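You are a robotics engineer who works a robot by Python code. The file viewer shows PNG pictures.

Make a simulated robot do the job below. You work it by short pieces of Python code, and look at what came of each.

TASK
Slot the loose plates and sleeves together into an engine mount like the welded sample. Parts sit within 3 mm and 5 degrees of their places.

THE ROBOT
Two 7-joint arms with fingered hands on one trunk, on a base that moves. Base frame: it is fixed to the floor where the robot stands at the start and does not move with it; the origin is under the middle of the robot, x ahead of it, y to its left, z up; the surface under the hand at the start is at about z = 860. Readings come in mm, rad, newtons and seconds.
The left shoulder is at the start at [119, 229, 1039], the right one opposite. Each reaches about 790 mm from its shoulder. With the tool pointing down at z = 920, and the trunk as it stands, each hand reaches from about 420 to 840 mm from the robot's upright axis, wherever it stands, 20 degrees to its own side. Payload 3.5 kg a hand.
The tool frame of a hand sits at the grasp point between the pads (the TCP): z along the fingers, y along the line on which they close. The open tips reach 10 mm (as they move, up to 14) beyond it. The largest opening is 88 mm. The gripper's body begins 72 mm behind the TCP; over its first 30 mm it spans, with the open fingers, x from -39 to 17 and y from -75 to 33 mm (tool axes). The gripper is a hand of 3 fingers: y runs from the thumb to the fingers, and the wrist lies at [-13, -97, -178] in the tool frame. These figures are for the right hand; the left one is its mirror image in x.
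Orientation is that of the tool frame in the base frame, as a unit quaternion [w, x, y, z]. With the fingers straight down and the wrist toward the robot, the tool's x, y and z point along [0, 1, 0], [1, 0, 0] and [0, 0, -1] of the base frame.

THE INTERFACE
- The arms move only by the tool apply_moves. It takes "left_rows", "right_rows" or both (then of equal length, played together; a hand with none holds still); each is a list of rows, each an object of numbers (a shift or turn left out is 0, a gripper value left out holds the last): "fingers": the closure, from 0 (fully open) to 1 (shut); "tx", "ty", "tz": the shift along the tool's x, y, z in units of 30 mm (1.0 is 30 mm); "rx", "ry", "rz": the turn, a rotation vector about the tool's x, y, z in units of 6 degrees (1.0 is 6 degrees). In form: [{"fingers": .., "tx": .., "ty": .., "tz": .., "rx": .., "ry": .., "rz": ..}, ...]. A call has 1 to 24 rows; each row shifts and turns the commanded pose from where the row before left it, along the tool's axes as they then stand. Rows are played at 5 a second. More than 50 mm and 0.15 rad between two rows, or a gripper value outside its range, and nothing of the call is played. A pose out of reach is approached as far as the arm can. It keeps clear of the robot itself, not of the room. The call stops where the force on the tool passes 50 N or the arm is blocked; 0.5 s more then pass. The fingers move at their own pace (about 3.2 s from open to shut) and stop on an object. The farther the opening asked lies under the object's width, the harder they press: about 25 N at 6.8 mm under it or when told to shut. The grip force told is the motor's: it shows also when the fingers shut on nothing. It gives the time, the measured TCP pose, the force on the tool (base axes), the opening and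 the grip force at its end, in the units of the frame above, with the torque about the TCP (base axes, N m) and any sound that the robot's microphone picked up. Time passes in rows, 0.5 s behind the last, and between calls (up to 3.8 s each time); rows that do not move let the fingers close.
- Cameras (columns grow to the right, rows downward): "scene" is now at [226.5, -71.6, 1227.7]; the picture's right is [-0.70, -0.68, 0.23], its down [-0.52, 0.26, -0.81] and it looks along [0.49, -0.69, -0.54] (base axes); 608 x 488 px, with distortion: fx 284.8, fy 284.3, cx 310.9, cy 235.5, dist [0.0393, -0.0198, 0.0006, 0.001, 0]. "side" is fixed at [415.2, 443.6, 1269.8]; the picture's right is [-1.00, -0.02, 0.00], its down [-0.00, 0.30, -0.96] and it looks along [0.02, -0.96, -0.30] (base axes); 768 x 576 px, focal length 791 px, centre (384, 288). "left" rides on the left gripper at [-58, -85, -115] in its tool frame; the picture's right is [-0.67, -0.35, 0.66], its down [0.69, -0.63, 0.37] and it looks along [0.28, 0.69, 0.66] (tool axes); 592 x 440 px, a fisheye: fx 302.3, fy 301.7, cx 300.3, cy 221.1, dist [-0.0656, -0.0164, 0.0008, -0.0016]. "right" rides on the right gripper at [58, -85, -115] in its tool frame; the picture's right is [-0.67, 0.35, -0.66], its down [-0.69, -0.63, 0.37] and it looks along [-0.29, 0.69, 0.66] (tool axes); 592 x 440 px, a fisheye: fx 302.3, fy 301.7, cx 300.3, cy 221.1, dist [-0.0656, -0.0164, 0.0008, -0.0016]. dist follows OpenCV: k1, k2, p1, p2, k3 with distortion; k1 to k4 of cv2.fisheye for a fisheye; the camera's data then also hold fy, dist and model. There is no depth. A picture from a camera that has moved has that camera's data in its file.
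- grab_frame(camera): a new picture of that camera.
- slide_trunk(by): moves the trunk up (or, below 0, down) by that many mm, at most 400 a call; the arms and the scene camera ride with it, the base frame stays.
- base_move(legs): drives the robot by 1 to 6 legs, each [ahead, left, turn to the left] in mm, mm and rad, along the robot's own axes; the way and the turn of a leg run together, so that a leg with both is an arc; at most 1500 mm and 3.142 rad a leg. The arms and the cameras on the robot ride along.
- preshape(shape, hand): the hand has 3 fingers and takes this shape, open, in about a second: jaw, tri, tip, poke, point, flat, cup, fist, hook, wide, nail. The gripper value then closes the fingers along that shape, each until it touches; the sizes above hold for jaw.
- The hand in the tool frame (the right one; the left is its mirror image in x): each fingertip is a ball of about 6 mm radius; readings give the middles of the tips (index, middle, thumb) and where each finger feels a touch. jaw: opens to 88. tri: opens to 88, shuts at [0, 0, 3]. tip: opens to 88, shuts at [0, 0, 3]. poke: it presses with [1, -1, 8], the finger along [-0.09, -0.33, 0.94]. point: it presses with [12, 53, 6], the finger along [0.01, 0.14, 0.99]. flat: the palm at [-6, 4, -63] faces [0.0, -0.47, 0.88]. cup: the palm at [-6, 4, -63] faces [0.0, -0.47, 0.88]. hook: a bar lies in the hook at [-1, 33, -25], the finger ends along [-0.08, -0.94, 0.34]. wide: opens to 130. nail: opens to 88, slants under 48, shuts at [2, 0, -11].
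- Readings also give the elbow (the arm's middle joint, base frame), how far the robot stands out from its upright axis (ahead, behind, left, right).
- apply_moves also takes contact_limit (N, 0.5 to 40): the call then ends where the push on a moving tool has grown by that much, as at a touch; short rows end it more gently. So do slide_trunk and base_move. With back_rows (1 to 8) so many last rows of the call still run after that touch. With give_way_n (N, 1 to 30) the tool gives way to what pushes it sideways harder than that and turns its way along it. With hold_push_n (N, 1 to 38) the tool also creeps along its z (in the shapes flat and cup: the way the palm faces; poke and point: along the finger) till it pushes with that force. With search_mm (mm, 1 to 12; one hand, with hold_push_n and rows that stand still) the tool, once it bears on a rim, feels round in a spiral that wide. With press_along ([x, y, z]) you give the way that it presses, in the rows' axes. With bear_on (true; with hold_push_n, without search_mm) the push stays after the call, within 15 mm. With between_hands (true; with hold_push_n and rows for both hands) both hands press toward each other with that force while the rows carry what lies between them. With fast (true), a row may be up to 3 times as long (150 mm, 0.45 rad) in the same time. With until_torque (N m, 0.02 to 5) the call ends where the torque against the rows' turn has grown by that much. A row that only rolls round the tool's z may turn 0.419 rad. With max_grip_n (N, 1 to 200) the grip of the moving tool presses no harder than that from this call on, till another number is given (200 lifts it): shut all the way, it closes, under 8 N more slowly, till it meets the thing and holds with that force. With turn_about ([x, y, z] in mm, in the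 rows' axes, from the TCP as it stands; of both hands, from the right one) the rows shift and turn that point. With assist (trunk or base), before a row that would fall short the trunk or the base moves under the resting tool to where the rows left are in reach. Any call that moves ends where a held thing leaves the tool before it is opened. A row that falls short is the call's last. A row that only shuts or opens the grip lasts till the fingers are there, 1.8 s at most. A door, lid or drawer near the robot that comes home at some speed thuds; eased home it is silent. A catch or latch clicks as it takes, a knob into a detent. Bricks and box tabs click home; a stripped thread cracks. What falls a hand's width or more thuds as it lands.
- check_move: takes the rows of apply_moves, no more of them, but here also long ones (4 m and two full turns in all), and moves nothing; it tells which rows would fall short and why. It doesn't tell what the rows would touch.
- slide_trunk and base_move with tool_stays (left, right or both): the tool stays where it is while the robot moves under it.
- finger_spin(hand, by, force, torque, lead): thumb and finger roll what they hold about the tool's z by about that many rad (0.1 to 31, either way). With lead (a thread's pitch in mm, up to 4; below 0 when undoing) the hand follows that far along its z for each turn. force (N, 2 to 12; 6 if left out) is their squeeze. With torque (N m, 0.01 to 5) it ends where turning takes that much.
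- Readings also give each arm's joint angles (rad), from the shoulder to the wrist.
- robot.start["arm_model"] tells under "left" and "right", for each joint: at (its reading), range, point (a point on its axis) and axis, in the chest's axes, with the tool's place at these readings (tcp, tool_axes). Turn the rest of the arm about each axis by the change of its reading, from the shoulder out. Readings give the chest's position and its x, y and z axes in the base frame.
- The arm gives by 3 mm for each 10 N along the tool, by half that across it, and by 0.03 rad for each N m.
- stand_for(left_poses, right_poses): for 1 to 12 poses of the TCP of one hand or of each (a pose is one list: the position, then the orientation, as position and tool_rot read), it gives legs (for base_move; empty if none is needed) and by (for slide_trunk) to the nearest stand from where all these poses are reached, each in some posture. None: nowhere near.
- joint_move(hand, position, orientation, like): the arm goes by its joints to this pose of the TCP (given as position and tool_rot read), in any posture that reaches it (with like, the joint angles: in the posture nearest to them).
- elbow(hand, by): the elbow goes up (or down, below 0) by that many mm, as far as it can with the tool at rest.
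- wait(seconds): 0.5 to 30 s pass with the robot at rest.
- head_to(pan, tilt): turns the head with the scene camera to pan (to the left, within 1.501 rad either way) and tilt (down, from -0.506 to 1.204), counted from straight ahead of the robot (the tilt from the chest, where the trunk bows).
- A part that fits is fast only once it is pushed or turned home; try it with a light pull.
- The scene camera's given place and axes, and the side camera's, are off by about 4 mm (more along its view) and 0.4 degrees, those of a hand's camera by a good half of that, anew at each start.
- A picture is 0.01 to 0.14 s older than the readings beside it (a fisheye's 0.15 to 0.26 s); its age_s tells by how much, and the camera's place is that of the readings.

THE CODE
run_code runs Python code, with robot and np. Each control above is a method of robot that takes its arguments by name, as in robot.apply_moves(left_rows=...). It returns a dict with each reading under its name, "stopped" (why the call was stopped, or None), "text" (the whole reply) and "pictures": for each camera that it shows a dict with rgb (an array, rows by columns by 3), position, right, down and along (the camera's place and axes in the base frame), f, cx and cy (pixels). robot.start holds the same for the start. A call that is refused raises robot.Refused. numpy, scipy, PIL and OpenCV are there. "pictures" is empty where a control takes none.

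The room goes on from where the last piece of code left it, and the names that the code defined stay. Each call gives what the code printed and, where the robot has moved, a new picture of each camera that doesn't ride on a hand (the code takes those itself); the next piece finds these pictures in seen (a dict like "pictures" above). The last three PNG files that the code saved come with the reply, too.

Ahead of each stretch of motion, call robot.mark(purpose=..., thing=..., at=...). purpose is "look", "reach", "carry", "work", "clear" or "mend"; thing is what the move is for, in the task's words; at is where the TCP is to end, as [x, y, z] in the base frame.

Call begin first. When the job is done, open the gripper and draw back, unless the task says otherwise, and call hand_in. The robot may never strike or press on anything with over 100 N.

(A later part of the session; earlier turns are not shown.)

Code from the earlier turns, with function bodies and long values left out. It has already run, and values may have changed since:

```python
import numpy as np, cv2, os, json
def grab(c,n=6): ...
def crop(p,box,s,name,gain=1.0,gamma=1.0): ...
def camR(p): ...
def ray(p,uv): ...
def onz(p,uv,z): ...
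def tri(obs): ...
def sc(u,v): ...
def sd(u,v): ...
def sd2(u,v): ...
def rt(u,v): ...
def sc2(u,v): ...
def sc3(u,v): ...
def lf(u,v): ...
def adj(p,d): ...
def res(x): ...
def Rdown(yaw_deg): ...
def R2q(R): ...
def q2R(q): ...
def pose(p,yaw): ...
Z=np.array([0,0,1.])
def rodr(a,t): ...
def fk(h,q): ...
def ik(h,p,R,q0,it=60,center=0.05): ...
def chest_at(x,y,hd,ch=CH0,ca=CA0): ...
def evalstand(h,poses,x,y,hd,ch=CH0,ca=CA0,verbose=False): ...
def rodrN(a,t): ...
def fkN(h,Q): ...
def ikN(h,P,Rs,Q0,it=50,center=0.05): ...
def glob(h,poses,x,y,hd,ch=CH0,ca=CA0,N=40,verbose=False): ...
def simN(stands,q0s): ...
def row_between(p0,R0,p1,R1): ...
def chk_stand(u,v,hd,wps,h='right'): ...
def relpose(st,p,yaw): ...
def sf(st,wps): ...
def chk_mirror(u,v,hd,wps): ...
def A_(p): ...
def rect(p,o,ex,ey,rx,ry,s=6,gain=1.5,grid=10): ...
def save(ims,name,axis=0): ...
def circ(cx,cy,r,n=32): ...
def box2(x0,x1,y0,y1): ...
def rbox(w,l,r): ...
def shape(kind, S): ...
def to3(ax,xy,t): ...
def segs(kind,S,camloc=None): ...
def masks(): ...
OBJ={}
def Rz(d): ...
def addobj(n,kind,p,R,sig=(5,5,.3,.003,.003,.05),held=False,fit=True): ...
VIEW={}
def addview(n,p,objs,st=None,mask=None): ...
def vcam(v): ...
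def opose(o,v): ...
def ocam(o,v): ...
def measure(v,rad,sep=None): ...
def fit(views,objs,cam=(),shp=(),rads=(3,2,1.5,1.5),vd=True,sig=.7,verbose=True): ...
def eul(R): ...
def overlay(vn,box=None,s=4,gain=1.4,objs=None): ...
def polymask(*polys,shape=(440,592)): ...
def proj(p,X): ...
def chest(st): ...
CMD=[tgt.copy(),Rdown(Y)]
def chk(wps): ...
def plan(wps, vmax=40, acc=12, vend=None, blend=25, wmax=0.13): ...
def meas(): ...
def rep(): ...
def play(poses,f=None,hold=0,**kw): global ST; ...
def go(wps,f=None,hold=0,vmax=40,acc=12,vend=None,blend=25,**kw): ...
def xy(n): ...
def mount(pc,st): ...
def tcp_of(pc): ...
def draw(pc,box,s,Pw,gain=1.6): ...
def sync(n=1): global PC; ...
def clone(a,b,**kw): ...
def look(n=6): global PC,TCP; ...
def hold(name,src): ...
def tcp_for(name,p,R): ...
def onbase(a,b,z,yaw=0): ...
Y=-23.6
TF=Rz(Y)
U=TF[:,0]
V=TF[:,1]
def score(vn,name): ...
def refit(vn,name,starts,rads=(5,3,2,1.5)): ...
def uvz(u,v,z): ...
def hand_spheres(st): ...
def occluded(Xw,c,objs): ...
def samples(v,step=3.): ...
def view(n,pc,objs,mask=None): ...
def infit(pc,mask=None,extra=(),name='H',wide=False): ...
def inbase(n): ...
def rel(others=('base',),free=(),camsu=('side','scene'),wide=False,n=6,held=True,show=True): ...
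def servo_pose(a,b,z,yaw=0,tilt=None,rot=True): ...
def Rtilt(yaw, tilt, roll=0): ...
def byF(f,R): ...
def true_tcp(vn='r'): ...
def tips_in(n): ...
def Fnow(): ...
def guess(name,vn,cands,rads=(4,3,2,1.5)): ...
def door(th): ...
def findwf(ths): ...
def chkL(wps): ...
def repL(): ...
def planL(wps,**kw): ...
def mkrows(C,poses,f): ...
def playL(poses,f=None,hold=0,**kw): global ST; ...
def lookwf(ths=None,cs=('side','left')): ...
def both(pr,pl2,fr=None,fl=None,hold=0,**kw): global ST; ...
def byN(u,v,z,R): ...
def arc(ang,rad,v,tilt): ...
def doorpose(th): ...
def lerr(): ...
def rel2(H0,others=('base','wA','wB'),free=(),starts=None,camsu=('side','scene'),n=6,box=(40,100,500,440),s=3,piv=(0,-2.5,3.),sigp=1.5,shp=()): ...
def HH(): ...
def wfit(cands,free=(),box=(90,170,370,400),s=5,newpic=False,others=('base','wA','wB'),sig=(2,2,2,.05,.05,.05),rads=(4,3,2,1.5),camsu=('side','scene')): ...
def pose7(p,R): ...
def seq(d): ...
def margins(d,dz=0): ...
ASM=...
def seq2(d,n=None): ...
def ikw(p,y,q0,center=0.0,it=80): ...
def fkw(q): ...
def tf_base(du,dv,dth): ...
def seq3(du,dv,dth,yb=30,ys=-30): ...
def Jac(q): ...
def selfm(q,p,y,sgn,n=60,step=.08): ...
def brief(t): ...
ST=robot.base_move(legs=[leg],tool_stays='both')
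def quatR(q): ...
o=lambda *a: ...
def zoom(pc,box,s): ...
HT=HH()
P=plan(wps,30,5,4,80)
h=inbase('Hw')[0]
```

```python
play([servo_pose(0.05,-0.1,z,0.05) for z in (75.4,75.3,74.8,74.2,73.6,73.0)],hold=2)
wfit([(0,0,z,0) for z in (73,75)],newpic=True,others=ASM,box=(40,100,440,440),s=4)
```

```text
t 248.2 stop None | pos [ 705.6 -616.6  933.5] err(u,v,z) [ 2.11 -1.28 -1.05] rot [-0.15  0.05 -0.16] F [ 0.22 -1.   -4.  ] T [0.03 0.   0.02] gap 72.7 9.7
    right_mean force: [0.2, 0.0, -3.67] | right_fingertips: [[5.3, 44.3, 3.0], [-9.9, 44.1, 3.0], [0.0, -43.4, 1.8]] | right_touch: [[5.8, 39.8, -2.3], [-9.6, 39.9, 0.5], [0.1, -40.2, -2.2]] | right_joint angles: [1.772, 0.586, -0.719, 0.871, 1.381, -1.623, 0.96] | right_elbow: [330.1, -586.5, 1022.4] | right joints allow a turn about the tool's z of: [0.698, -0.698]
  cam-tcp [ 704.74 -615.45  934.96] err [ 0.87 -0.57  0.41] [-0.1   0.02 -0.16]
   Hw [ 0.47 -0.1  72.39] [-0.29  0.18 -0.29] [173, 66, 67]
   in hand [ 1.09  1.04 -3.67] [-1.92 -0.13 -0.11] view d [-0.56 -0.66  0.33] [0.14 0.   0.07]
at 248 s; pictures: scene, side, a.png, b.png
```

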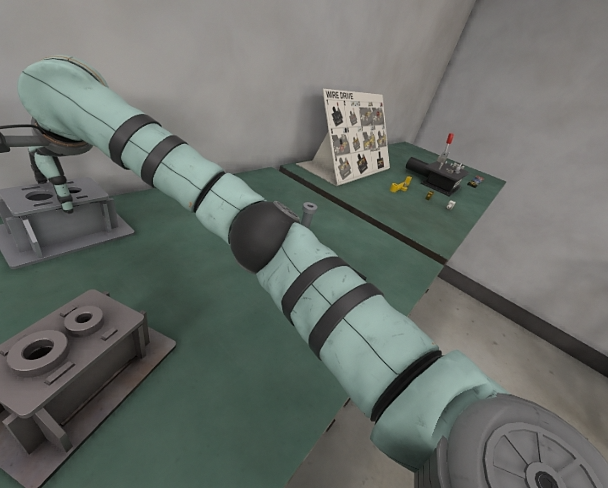

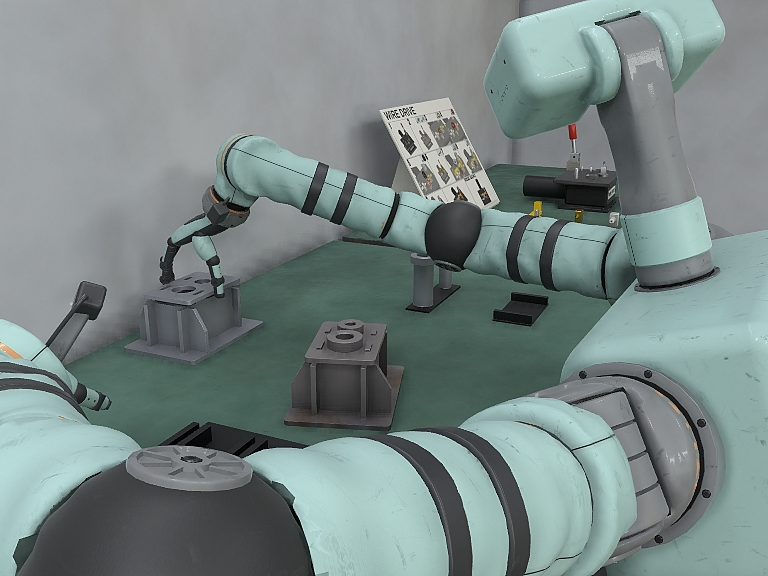

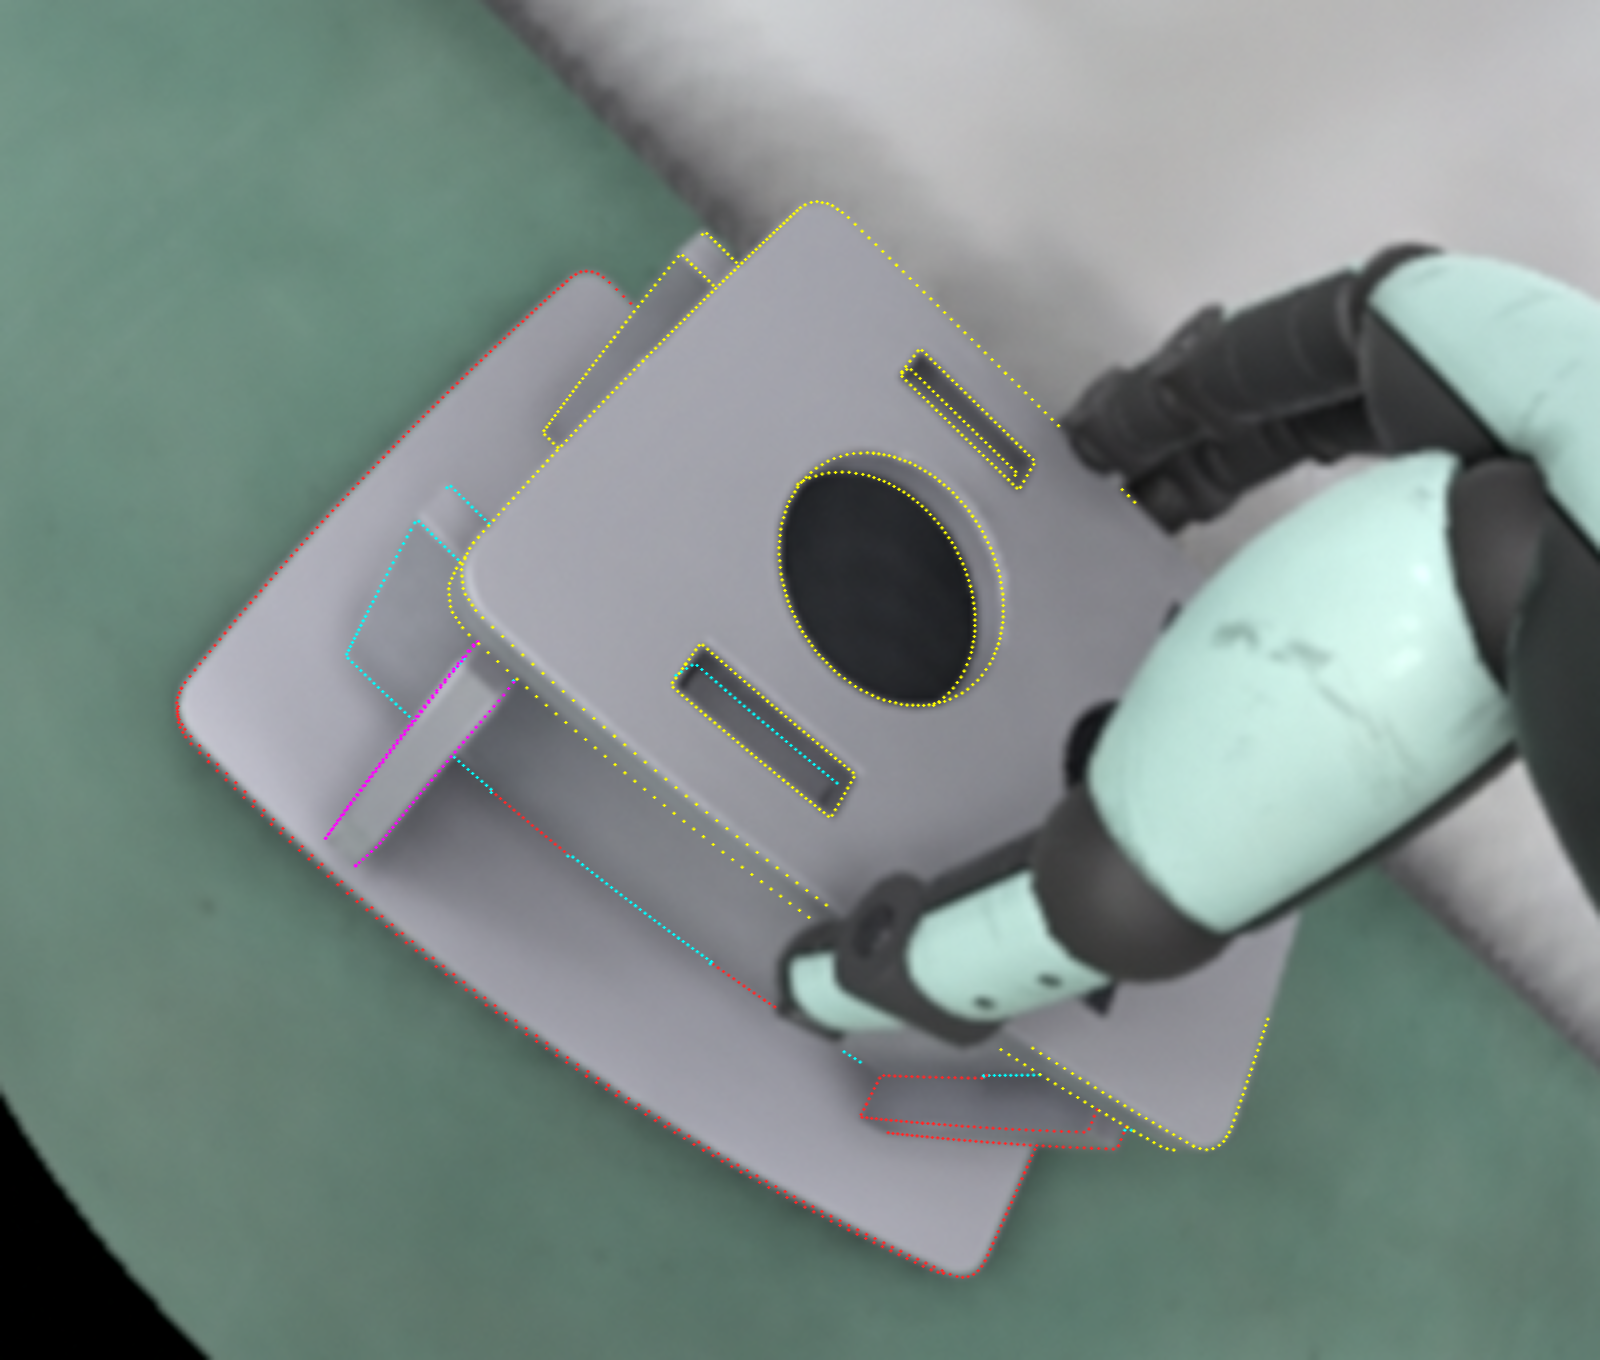

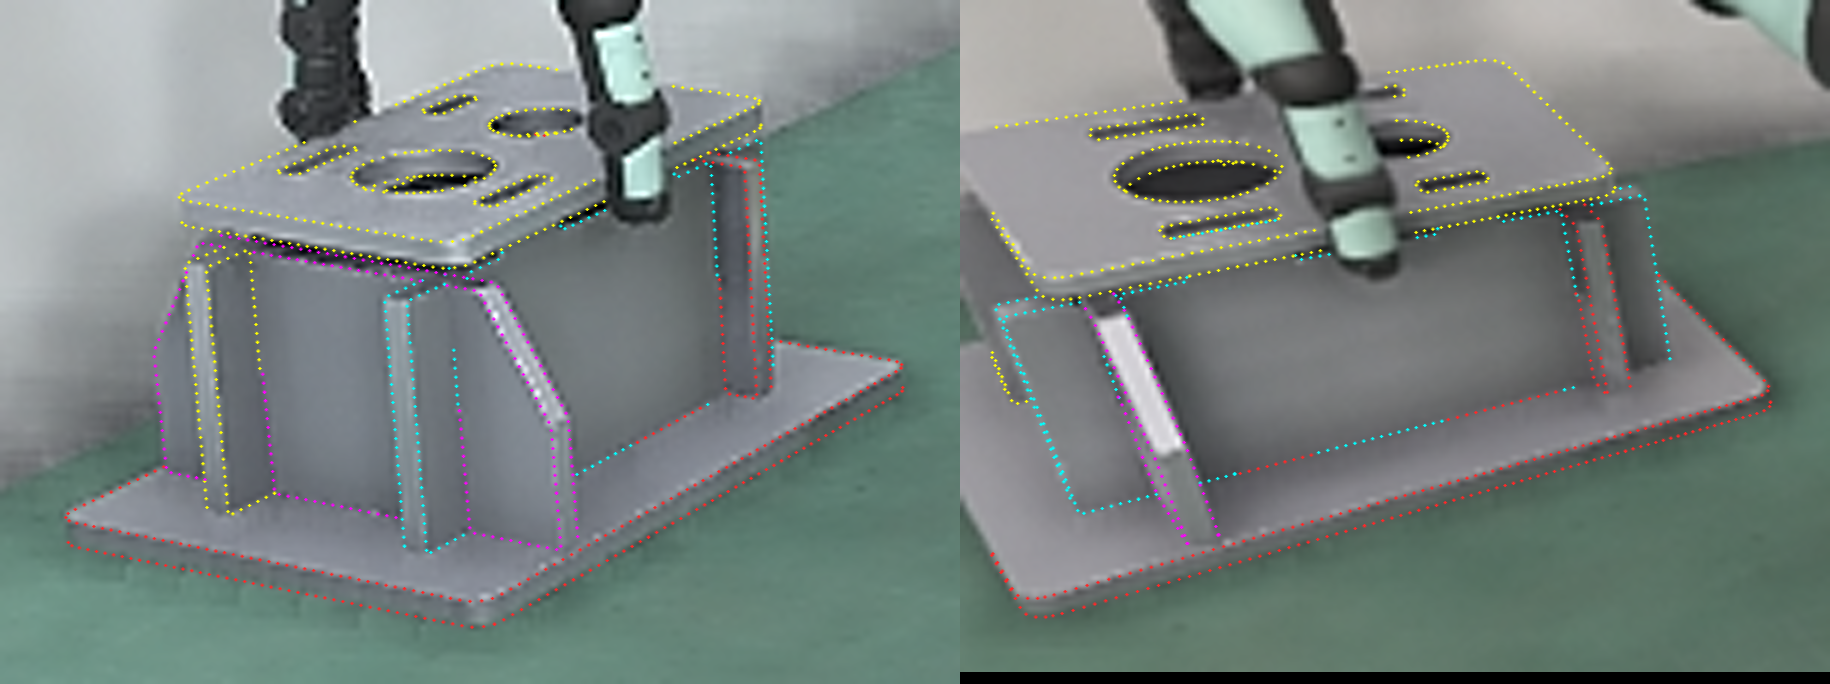

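```python
ps=[servo_pose(0.25,-0.15,z,-0.1) for z in (71.4,70,68.6,67.3,66.2,65.3,64.6,64.0)]
robot.mark(purpose='work',thing='top plate',at=[float(x) for x in ps[-1][0]])
play(ps,hold=2)
wfit([(0,0,z,0) for z in (66,68)],newpic=True,others=ASM,box=(40,100,440,440),s=4)
```

```text
t 250.4 stop None | pos [ 703.7 -615.2  927.4] err(u,v,z) [ 0.01 -0.72  1.24] rot [-0.22 -0.05 -0.25] F [ 1.05  0.35 -0.6 ] T [0.04 0.02 0.02] gap 72.2 10.4
    right_mean force: [0.96, -0.41, 0.23] | right_fingertips: [[5.3, 44.3, 3.0], [-10.2, 43.7, 2.8], [0.0, -43.4, 1.8]] | right_touch: [[6.1, 39.0, -3.5], [-8.6, 39.5, 0.5], [0.5, -40.0, -3.3]] | right_joint angles: [1.745, 0.597, -0.719, 0.908, 1.374, -1.614, 0.974] | right_elbow: [330.1, -588.2, 1017.8] | right joints allow a turn about the tool's z of: [0.873, -0.698]
  cam-tcp [ 702.82 -615.83  928.27] err [-0.55 -1.65  2.11] [-0.2  -0.07 -0.27]
   Hw [-0.13 -0.07 65.79] [ 0.1   0.09 -0.22] [147, 66, 61]
   in hand [ 2.25  2.08 -3.72] [-1.72  0.05 -0.12] view d [-0.92 -2.21  0.75] [ 0.31  0.09 -0.1 ]
at 250 s; pictures: scene, side, a.png, b.png
```

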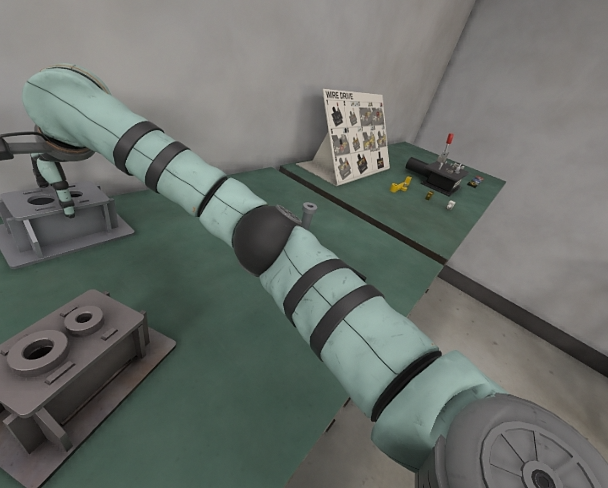

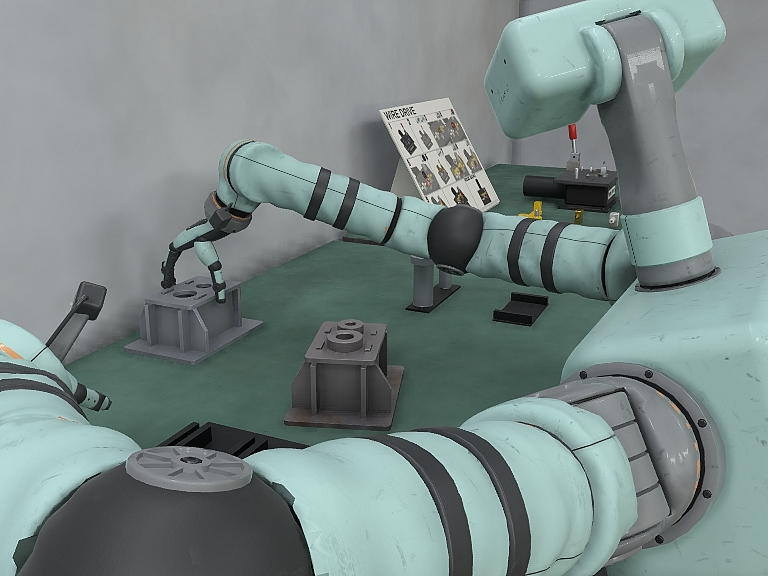

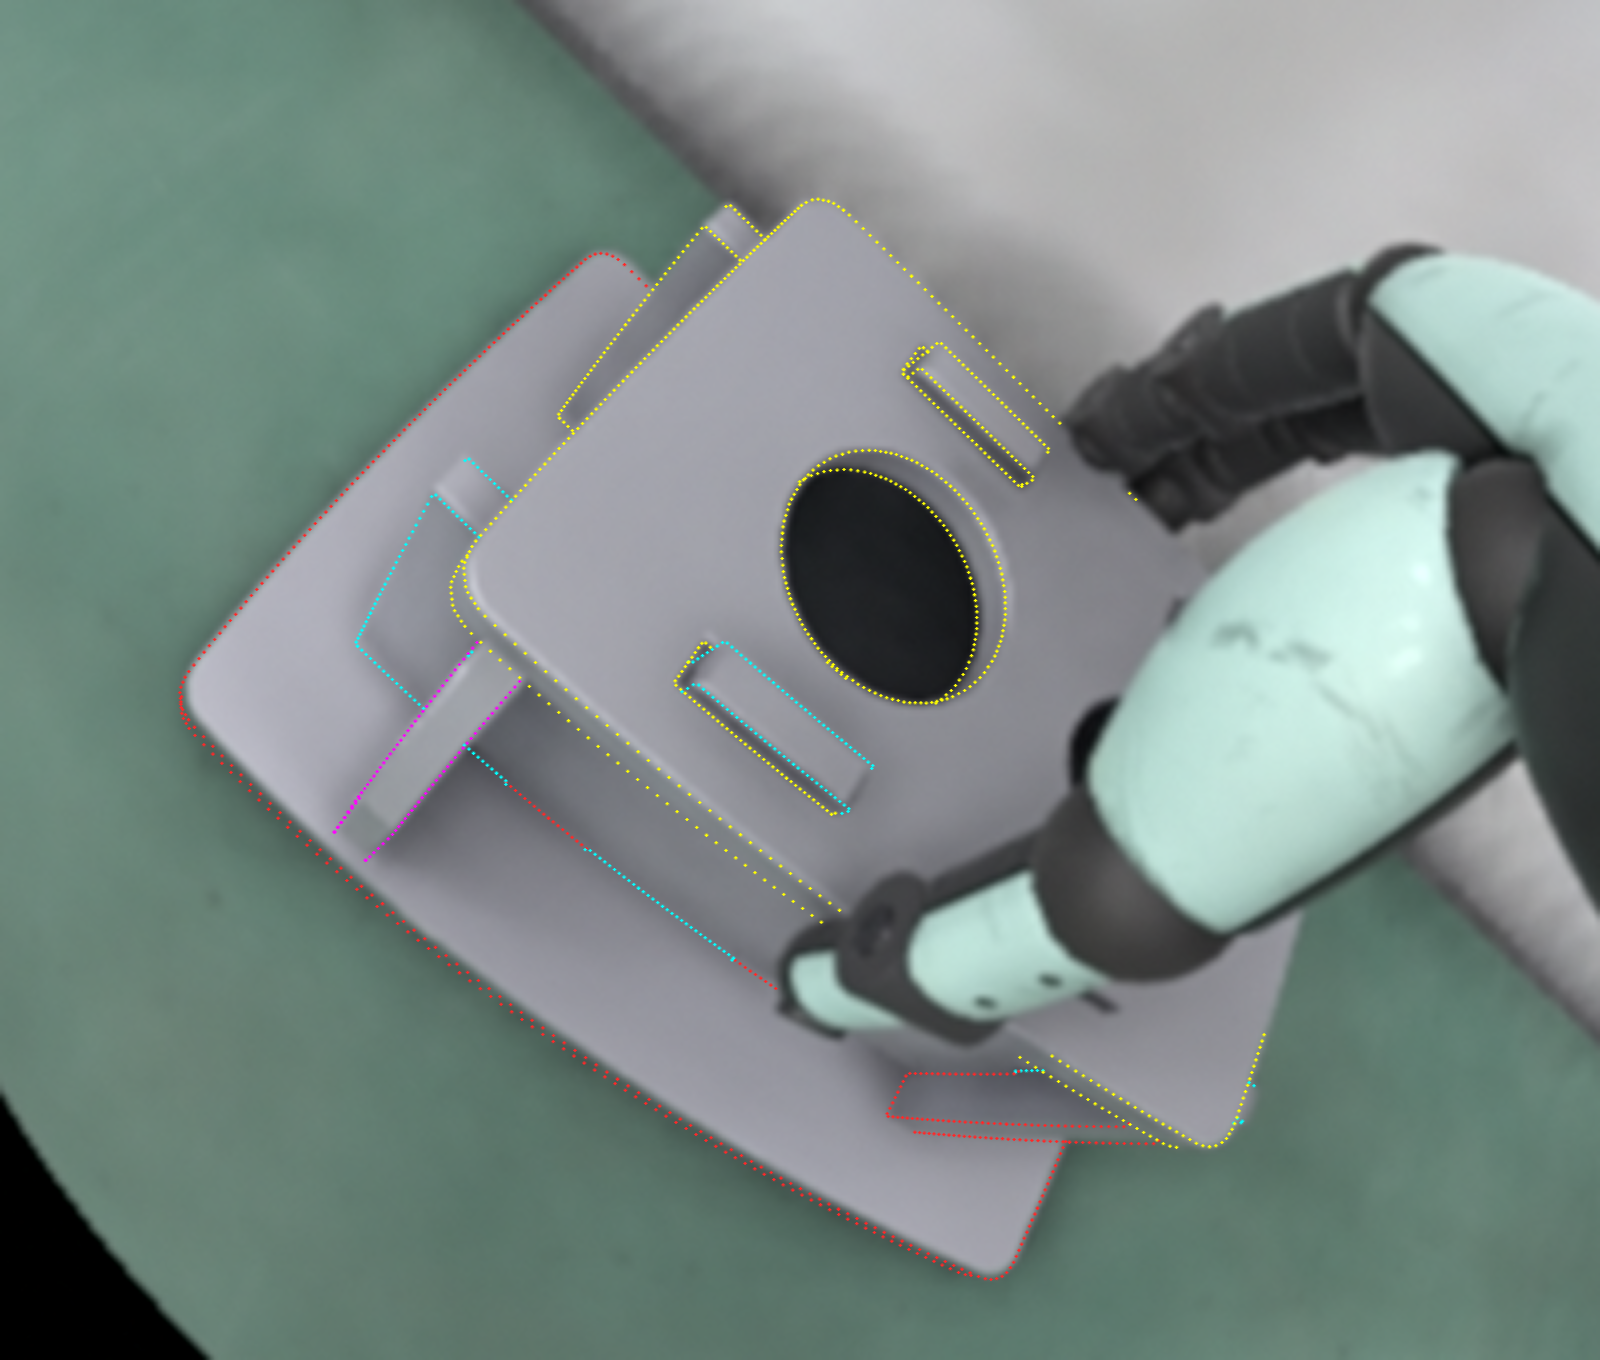

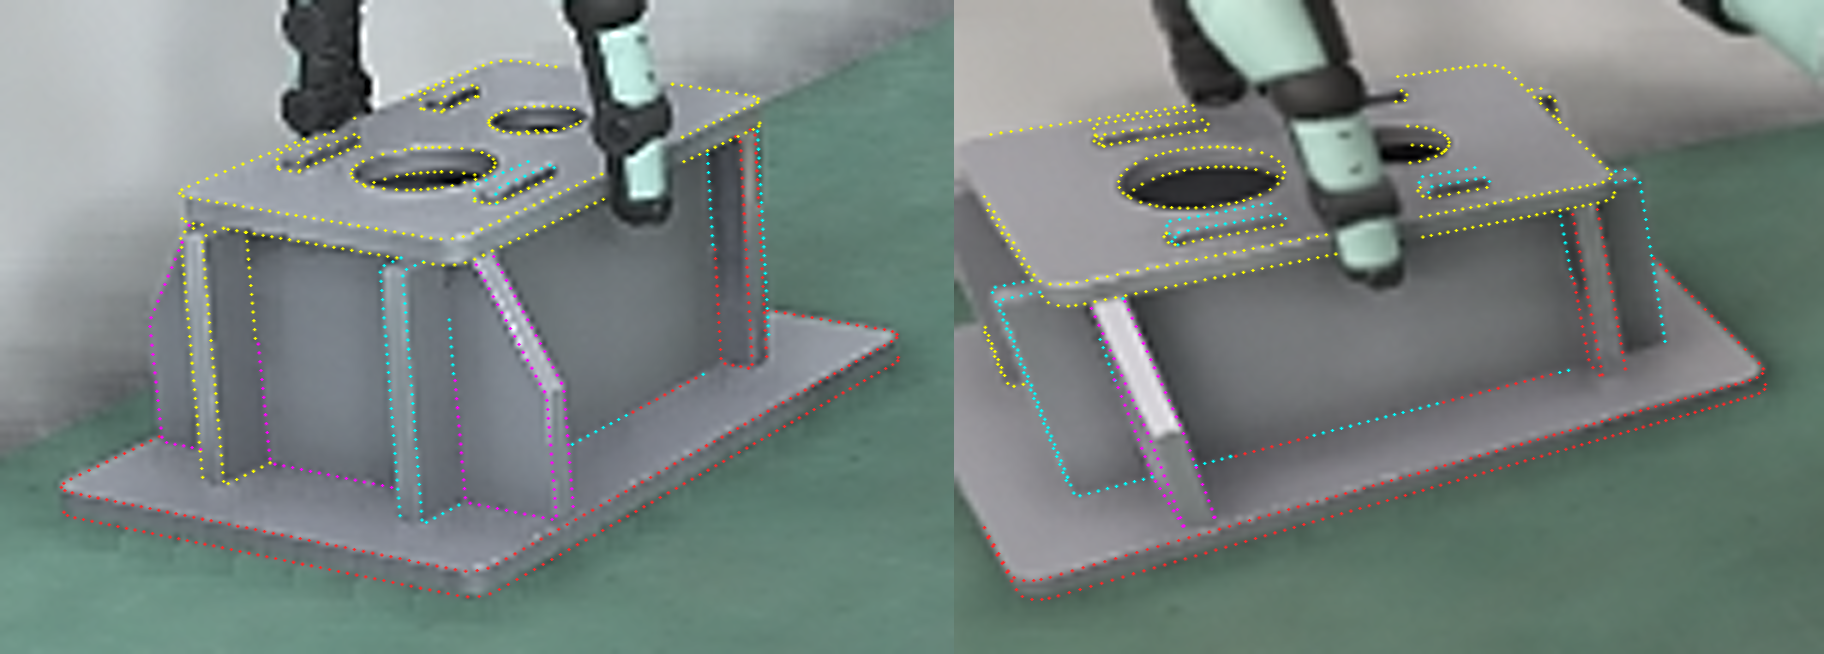

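```python
o_=OBJ['Hw']; addobj('tP','top',o_['p'].copy(),o_['R'].copy(),(.3,.3,.2,.003,.003,.005)); ASM2=ASM+['tP']
p0,R0=CMD[0].copy(),CMD[1].copy(); bg=OBJ['big']['p'].copy(); print(bg,bg@TF)
hov=bg+Z*20+V*1.0
wpsB=[(p0+Z*36,R0),(p0+Z*55-U*45-V*45,Y),(hov+Z*25+U*15+V*15,Y),(hov,Y)]
P=plan(wpsB,38,8,4,20); print(len(P))
o=lambda *a: onbase(*a)[0]
print(chk(P+[(bg-Z*2,Y),(bg+Z*82,Y),(o(0,20,160),Y),(o(0,20,73),Y)]))
```

```text
[ 377.91 -758.46  945.69] [ 649.95 -543.73  945.69]
17
every row is in reach
at 250 s; pictures: scene, side
```

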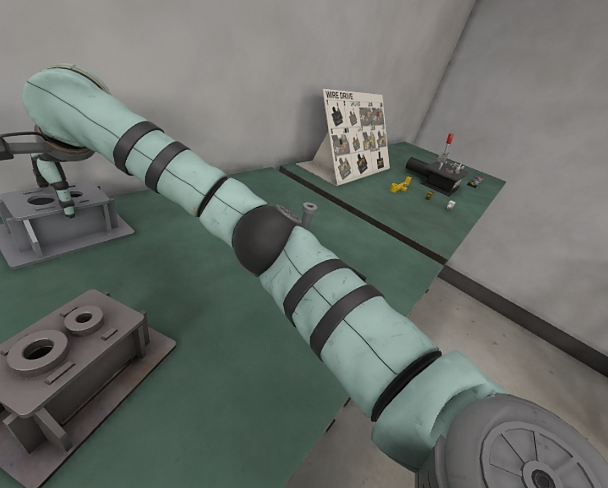

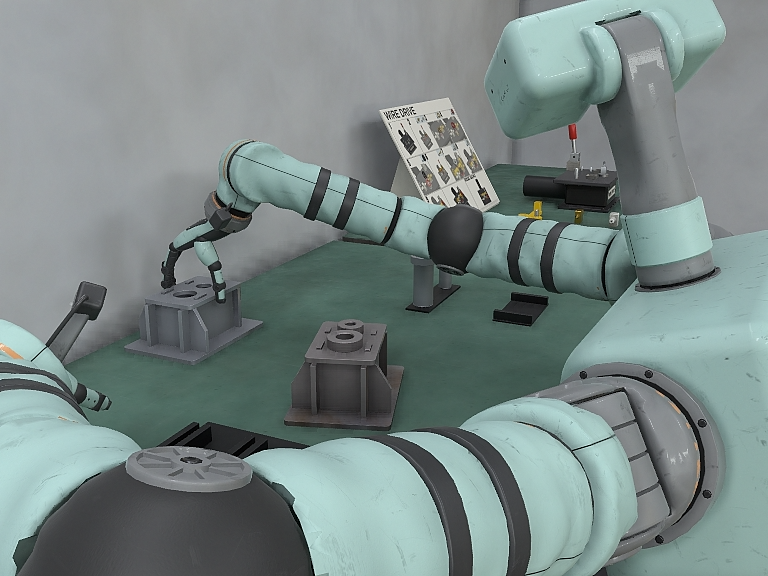

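```python
robot.mark(purpose='clear',thing='top plate',at=[float(x) for x in p0+Z*40])
play([(p0+Z*1.0+U*0.4,R0)],f=0.0,hold=3)
if ST['right_fingertips'][2][1]<-48.5:
    wpsB[0]=(p0+Z*42+U*0.4,R0)
    P=plan(wpsB,38,7,4,18)
    k=next(i for i,(p,R) in enumerate(P) if p[2]>p0[2]+40)
    robot.mark(purpose='reach',thing='big sleeve',at=[float(x) for x in bg-Z*1])
    play(P,f={k+2:0.32},hold=2)
    def seeobj(n,others=()):
        p=look(); view('r',p,[n]+list(others)); VIEW['r']['sig']=np.r_[1.,1.,1.,.004,.004,.004]
        for c in ('side','scene'): view(c,grab(c,6),ASM2+[n]+list(others)); VIEW[c]['sig']=np.r_[.5,.5,.5,.002,.002,.002]*(.6 if c=='side' else 2)
        fit(['r','side','scene'],[n],rads=(4,3,2,1.5),verbose=False)
        te=TCP[0]+camR(ocam(OBJ[n],VIEW['r'])).T@VIEW['r']['d'][:3]
        print(OBJ[n]['p'],eul(OBJ[n]['R']),'rel tcp',TCP[1].T@(OBJ[n]['p']-TCP[0]),TCP[1].T@(OBJ[n]['p']-te))
        hold('H',n); OBJ['H']['sig']=np.array([3,3,3,.003,.003,.001]); view('r',p,['H']); fit(['r'],['H'],vd=False,verbose=False); print('hand cam only',OBJ['H']['p'])
        save(overlay('r',(100,120,420,400),4),'a.png')
    seeobj('big',['small'])
    save(zoom(grab('side',6),(380,200,490,320),8),'b.png')
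```

```text
t 251.5 stop None | pos [ 703.9 -615.1  927.8] err(u,v,z) [-0.25 -0.55  0.64] rot [-0.22 -0.06  0.16] F [0.37 0.16 0.3 ] T [0.05 0.01 0.03] gap 79.7 0.1
    right_mean force: [0.38, -0.71, 0.01] | right_fingertips: [[5.2, 50.0, 2.6], [-10.8, 48.5, 2.8], [0.1, -50.7, 0.7]] | right_joint angles: [1.747, 0.593, -0.717, 0.901, 1.375, -1.611, 0.962] | right_elbow: [331.7, -590.8, 1013.7] | right joints allow a turn about the tool's z of: [0.698, -0.698]
t 256.3 stop None | pos [ 378.8 -757.4  964.6] err(u,v,z) [ 0.39  0.33 -1.09] rot [-0.13 -0.19  0.03] F [0.46 0.2  0.4 ] T [-0.03  0.01 -0.02] gap 61.0 0.0
    right_mean force: [-0.07, 0.0, 0.22] | right_fingertips: [[5.4, 34.9, 3.8], [-9.3, 36.2, 2.3], [0.4, -36.6, 3.0]] | right_joint angles: [0.794, 1.669, -0.072, 1.829, 1.97, -1.552, 0.867] | right_elbow: [13.0, -700.7, 1047.6] | right joints allow a turn about the tool's z of: [1.396, -1.222]
  cam-tcp [ 379.03 -757.39  965.44] err [ 0.6   0.43 -0.26] [-0.04 -0.06 -0.11]
[ 377.96 -757.73  946.1 ] [-0.17 -0.14  0.  ] rel tcp [-0.73 -0.87 19.33] [ 0.04 -0.93 19.41]
hand cam only [ 0.5  -1.   19.13]
at 256 s; pictures: scene, side, a.png, b.png
```

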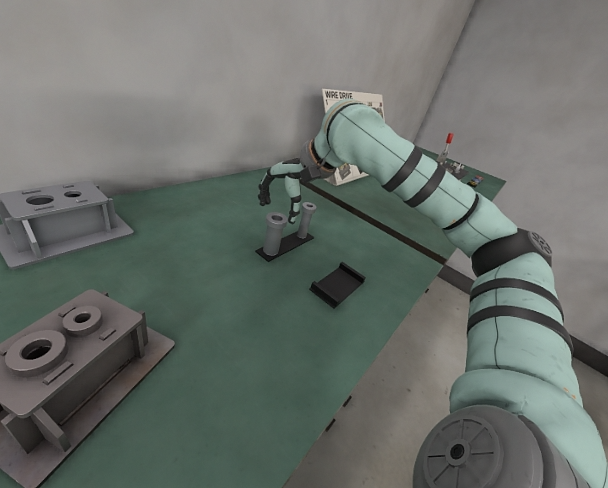

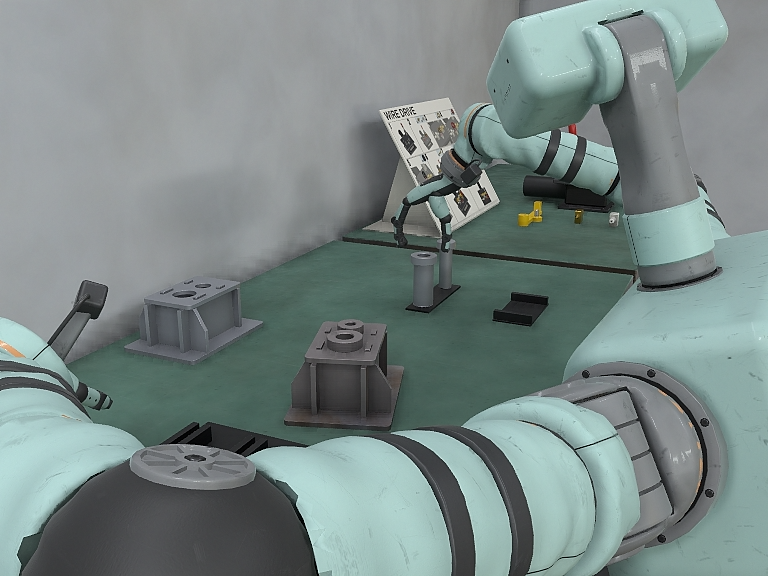

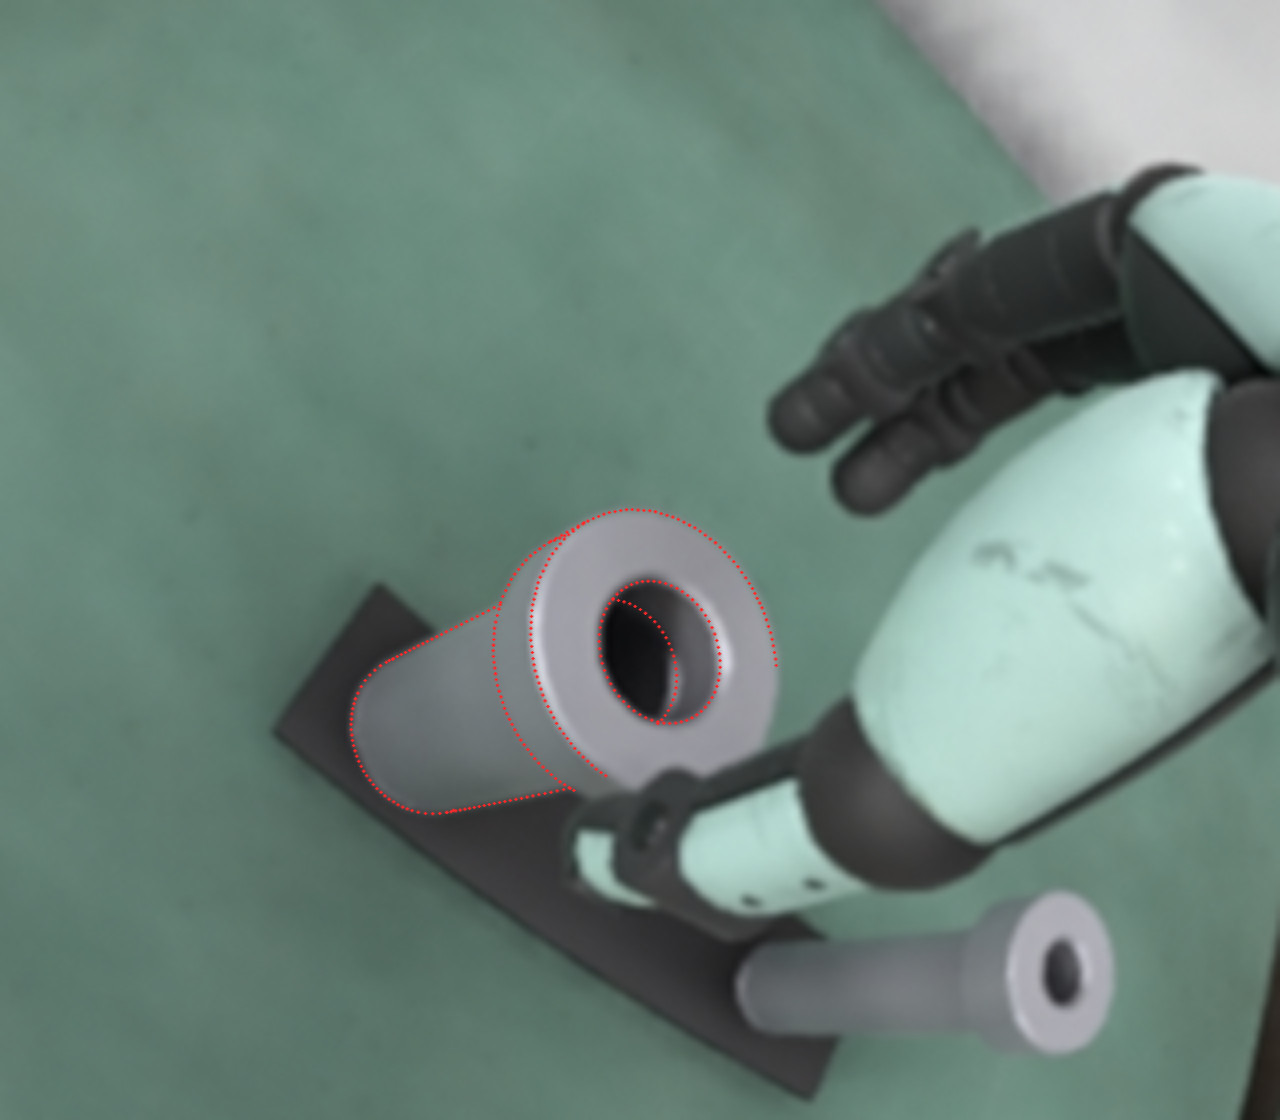

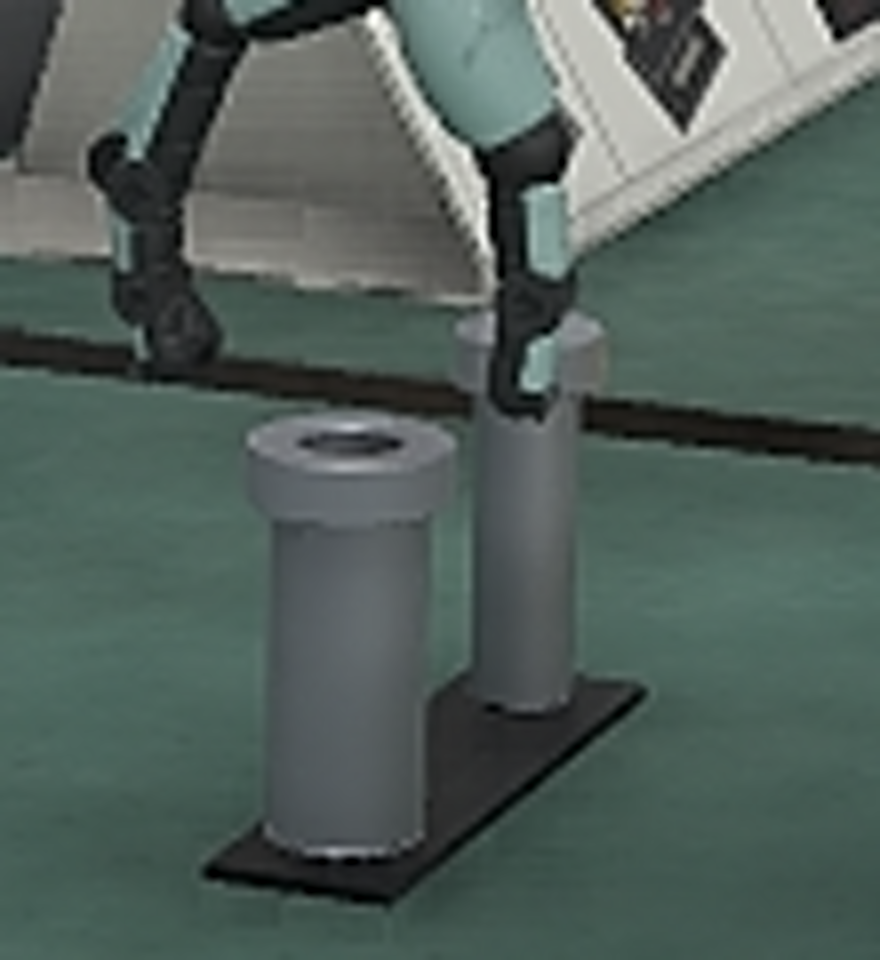

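```python
go([(CMD[0]-Z*20.2+V*1.0-U*0.3,Y)],vmax=6,acc=3,vend=2)
play([],f=1.0,hold=6,max_grip_n=10)
p=look(); hold('H','big'); OBJ['H']['sig']=np.array([3,3,3,.1,.1,.001]); infit(p); HB=HH()
save(overlay('r',(100,120,420,400),4),'a.png'); save(zoom(grab('side',6),(380,200,490,320),8),'b.png')
```

```text
t 257.6 stop None | pos [ 378.2 -758.6  943.8] err(u,v,z) [ 0.62 -2.01 -1.69] rot [-0.13 -0.19  0.03] F [-0.78 -0.45  0.1 ] T [-0.03  0.01 -0.04] gap 61.0 0.1
    right_fingertips: [[5.4, 34.9, 3.8], [-9.3, 36.2, 2.3], [0.4, -36.6, 3.0]] | right_joint angles: [0.71, 1.641, -0.023, 1.854, 1.916, -1.52, 0.866] | right_elbow: [7.7, -700.9, 1033.2] | right joints allow a turn about the tool's z of: [1.396, -1.396]
t 260.2 stop None | pos [ 378.4 -758.4  943.8] err(u,v,z) [ 0.72 -1.75 -1.69] rot [-0.13 -0.19  0.03] F [ 0.5  -0.65 -0.9 ] T [-0.01 -0.02  0.04] gap 33.9 7.0
    right_mean force: [0.19, 0.11, -0.01] | right_fingertips: [[4.8, 21.4, 4.3], [-10.4, 22.1, 2.8], [-0.7, -25.9, 2.0]] | right_touch: [[3.7, 17.9, 3.7], [-8.0, 17.6, 2.4], [-0.9, -21.9, 1.6]] | right_joint angles: [0.709, 1.639, -0.021, 1.855, 1.916, -1.52, 0.866] | right_elbow: [7.7, -700.9, 1033.2] | right joints allow a turn about the tool's z of: [1.396, -1.396]
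  cam-tcp [ 377.97 -757.27  944.87] err [-0.12 -0.89 -0.62] [-0.09 -0.12 -0.07]
  in hand [-1.43 -0.55 -0.92] [-0.   -0.09 26.67] score 76
at 260 s; pictures: scene, side, a.png, b.png
```

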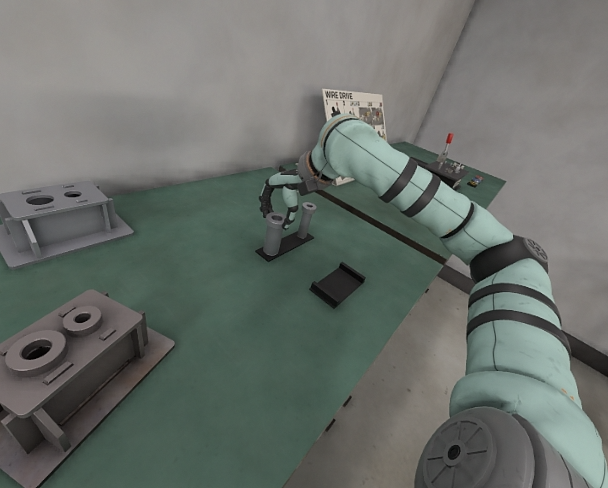

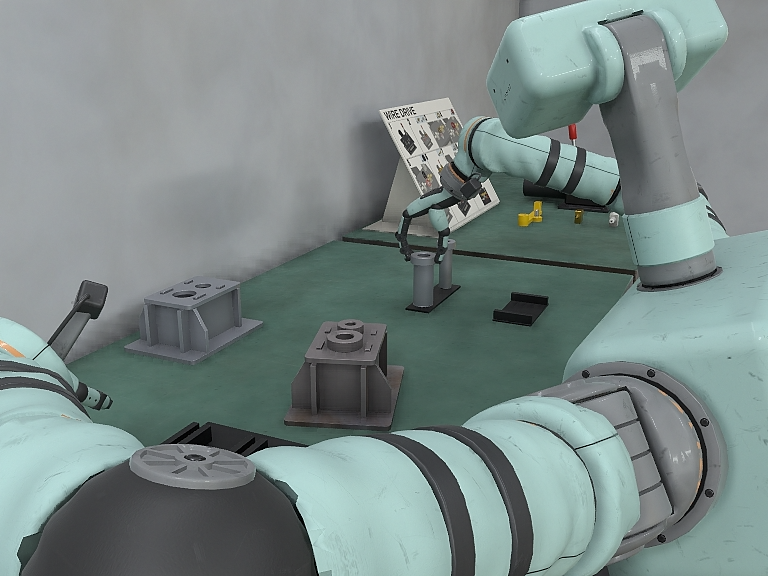

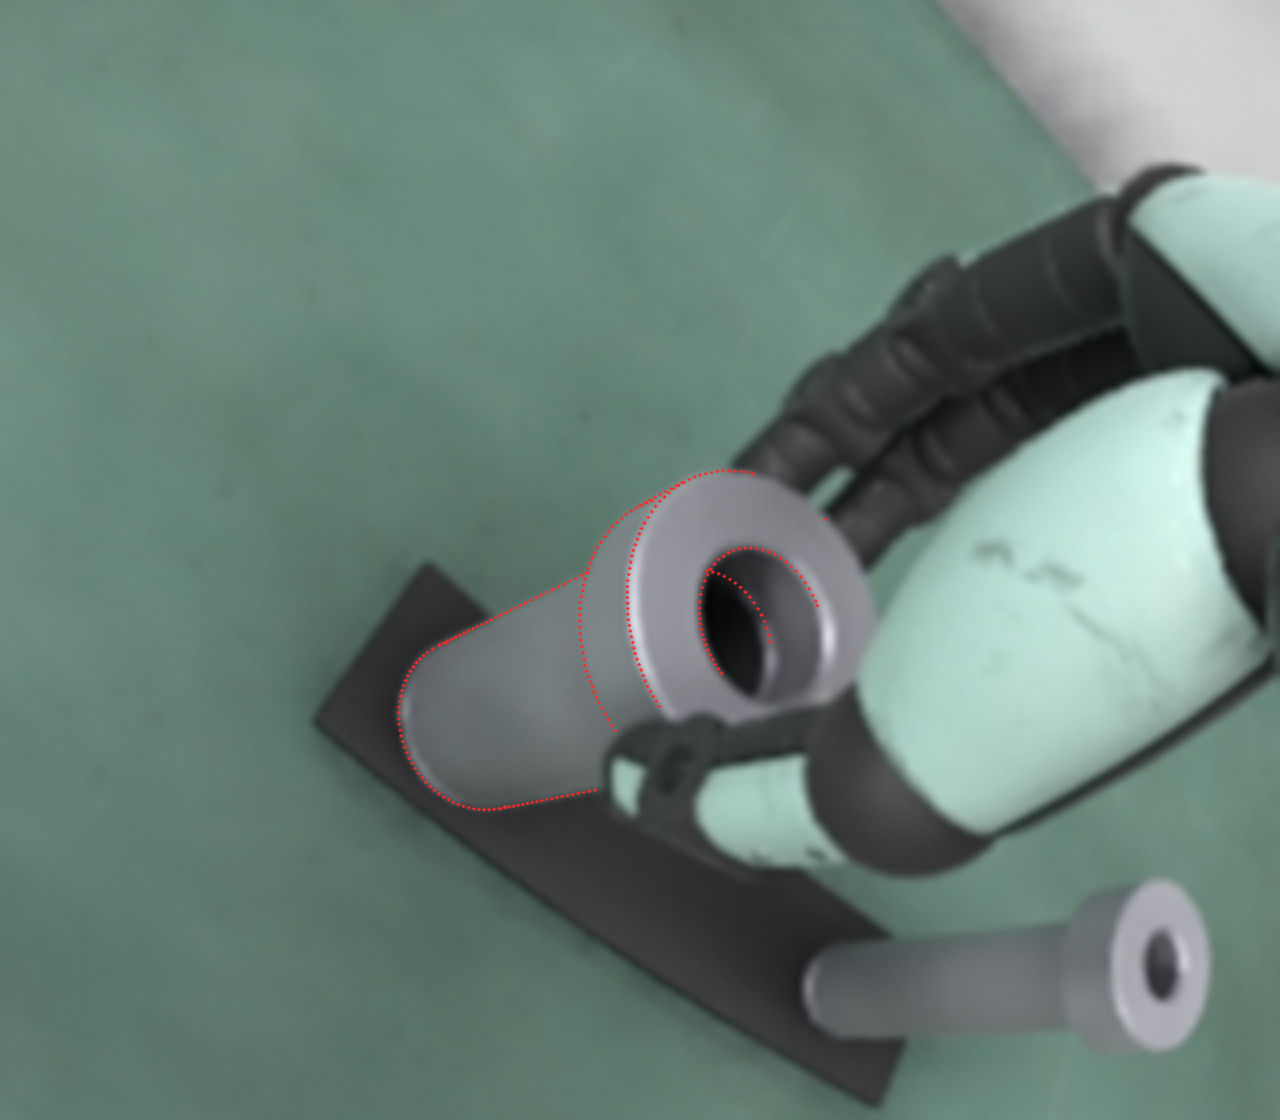

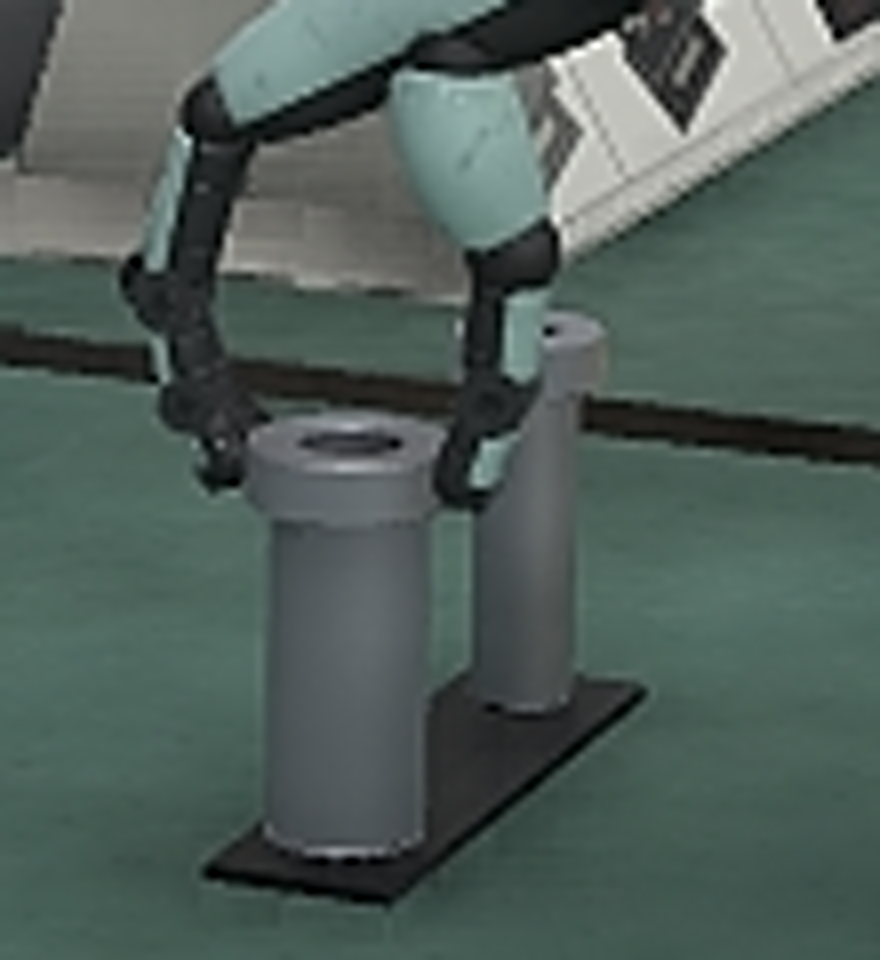

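```python
robot.mark(purpose='carry',thing='big sleeve',at=[float(x) for x in onbase(0,21,76)[0]])
go([(CMD[0]+Z*20,Y)],vmax=7,acc=2,vend=4,hold=2)
p=look(); infit(p); HB=HH()
save(overlay('r',(100,120,420,400),4),'a.png'); save(zoom(grab('side',6),(380,200,490,320),8),'b.png')
```

```text
t 261.7 stop None | pos [ 379.1 -757.2  964. ] err(u,v,z) [ 0.88 -0.37 -1.49] rot [ 0.03 -0.16  0.03] F [-0.64 -0.28 -4.1 ] T [-0.01 -0.03 -0.02] gap 33.3 10.3
    right_mean force: [0.14, -0.19, -3.19] | right_fingertips: [[4.2, 20.8, 3.1], [-8.7, 22.3, 3.2], [-0.2, -25.6, 3.3]] | right_touch: [[3.5, 18.6, 3.6], [-8.0, 18.5, 3.1], [-0.8, -22.4, 2.6]] | right_joint angles: [0.789, 1.66, -0.058, 1.833, 1.967, -1.564, 0.874] | right_elbow: [14.9, -702.0, 1043.2] | right joints allow a turn about the tool's z of: [1.396, -1.222]
  cam-tcp [ 379.39 -757.36  963.55] err [ 1.21 -0.41 -1.95] [-0.07 -0.05 -0.04]
  in hand [-2.1  -1.04 -0.33] [ 1.01 -0.6  26.71] score 73
at 262 s; pictures: scene, side, a.png, b.png
```

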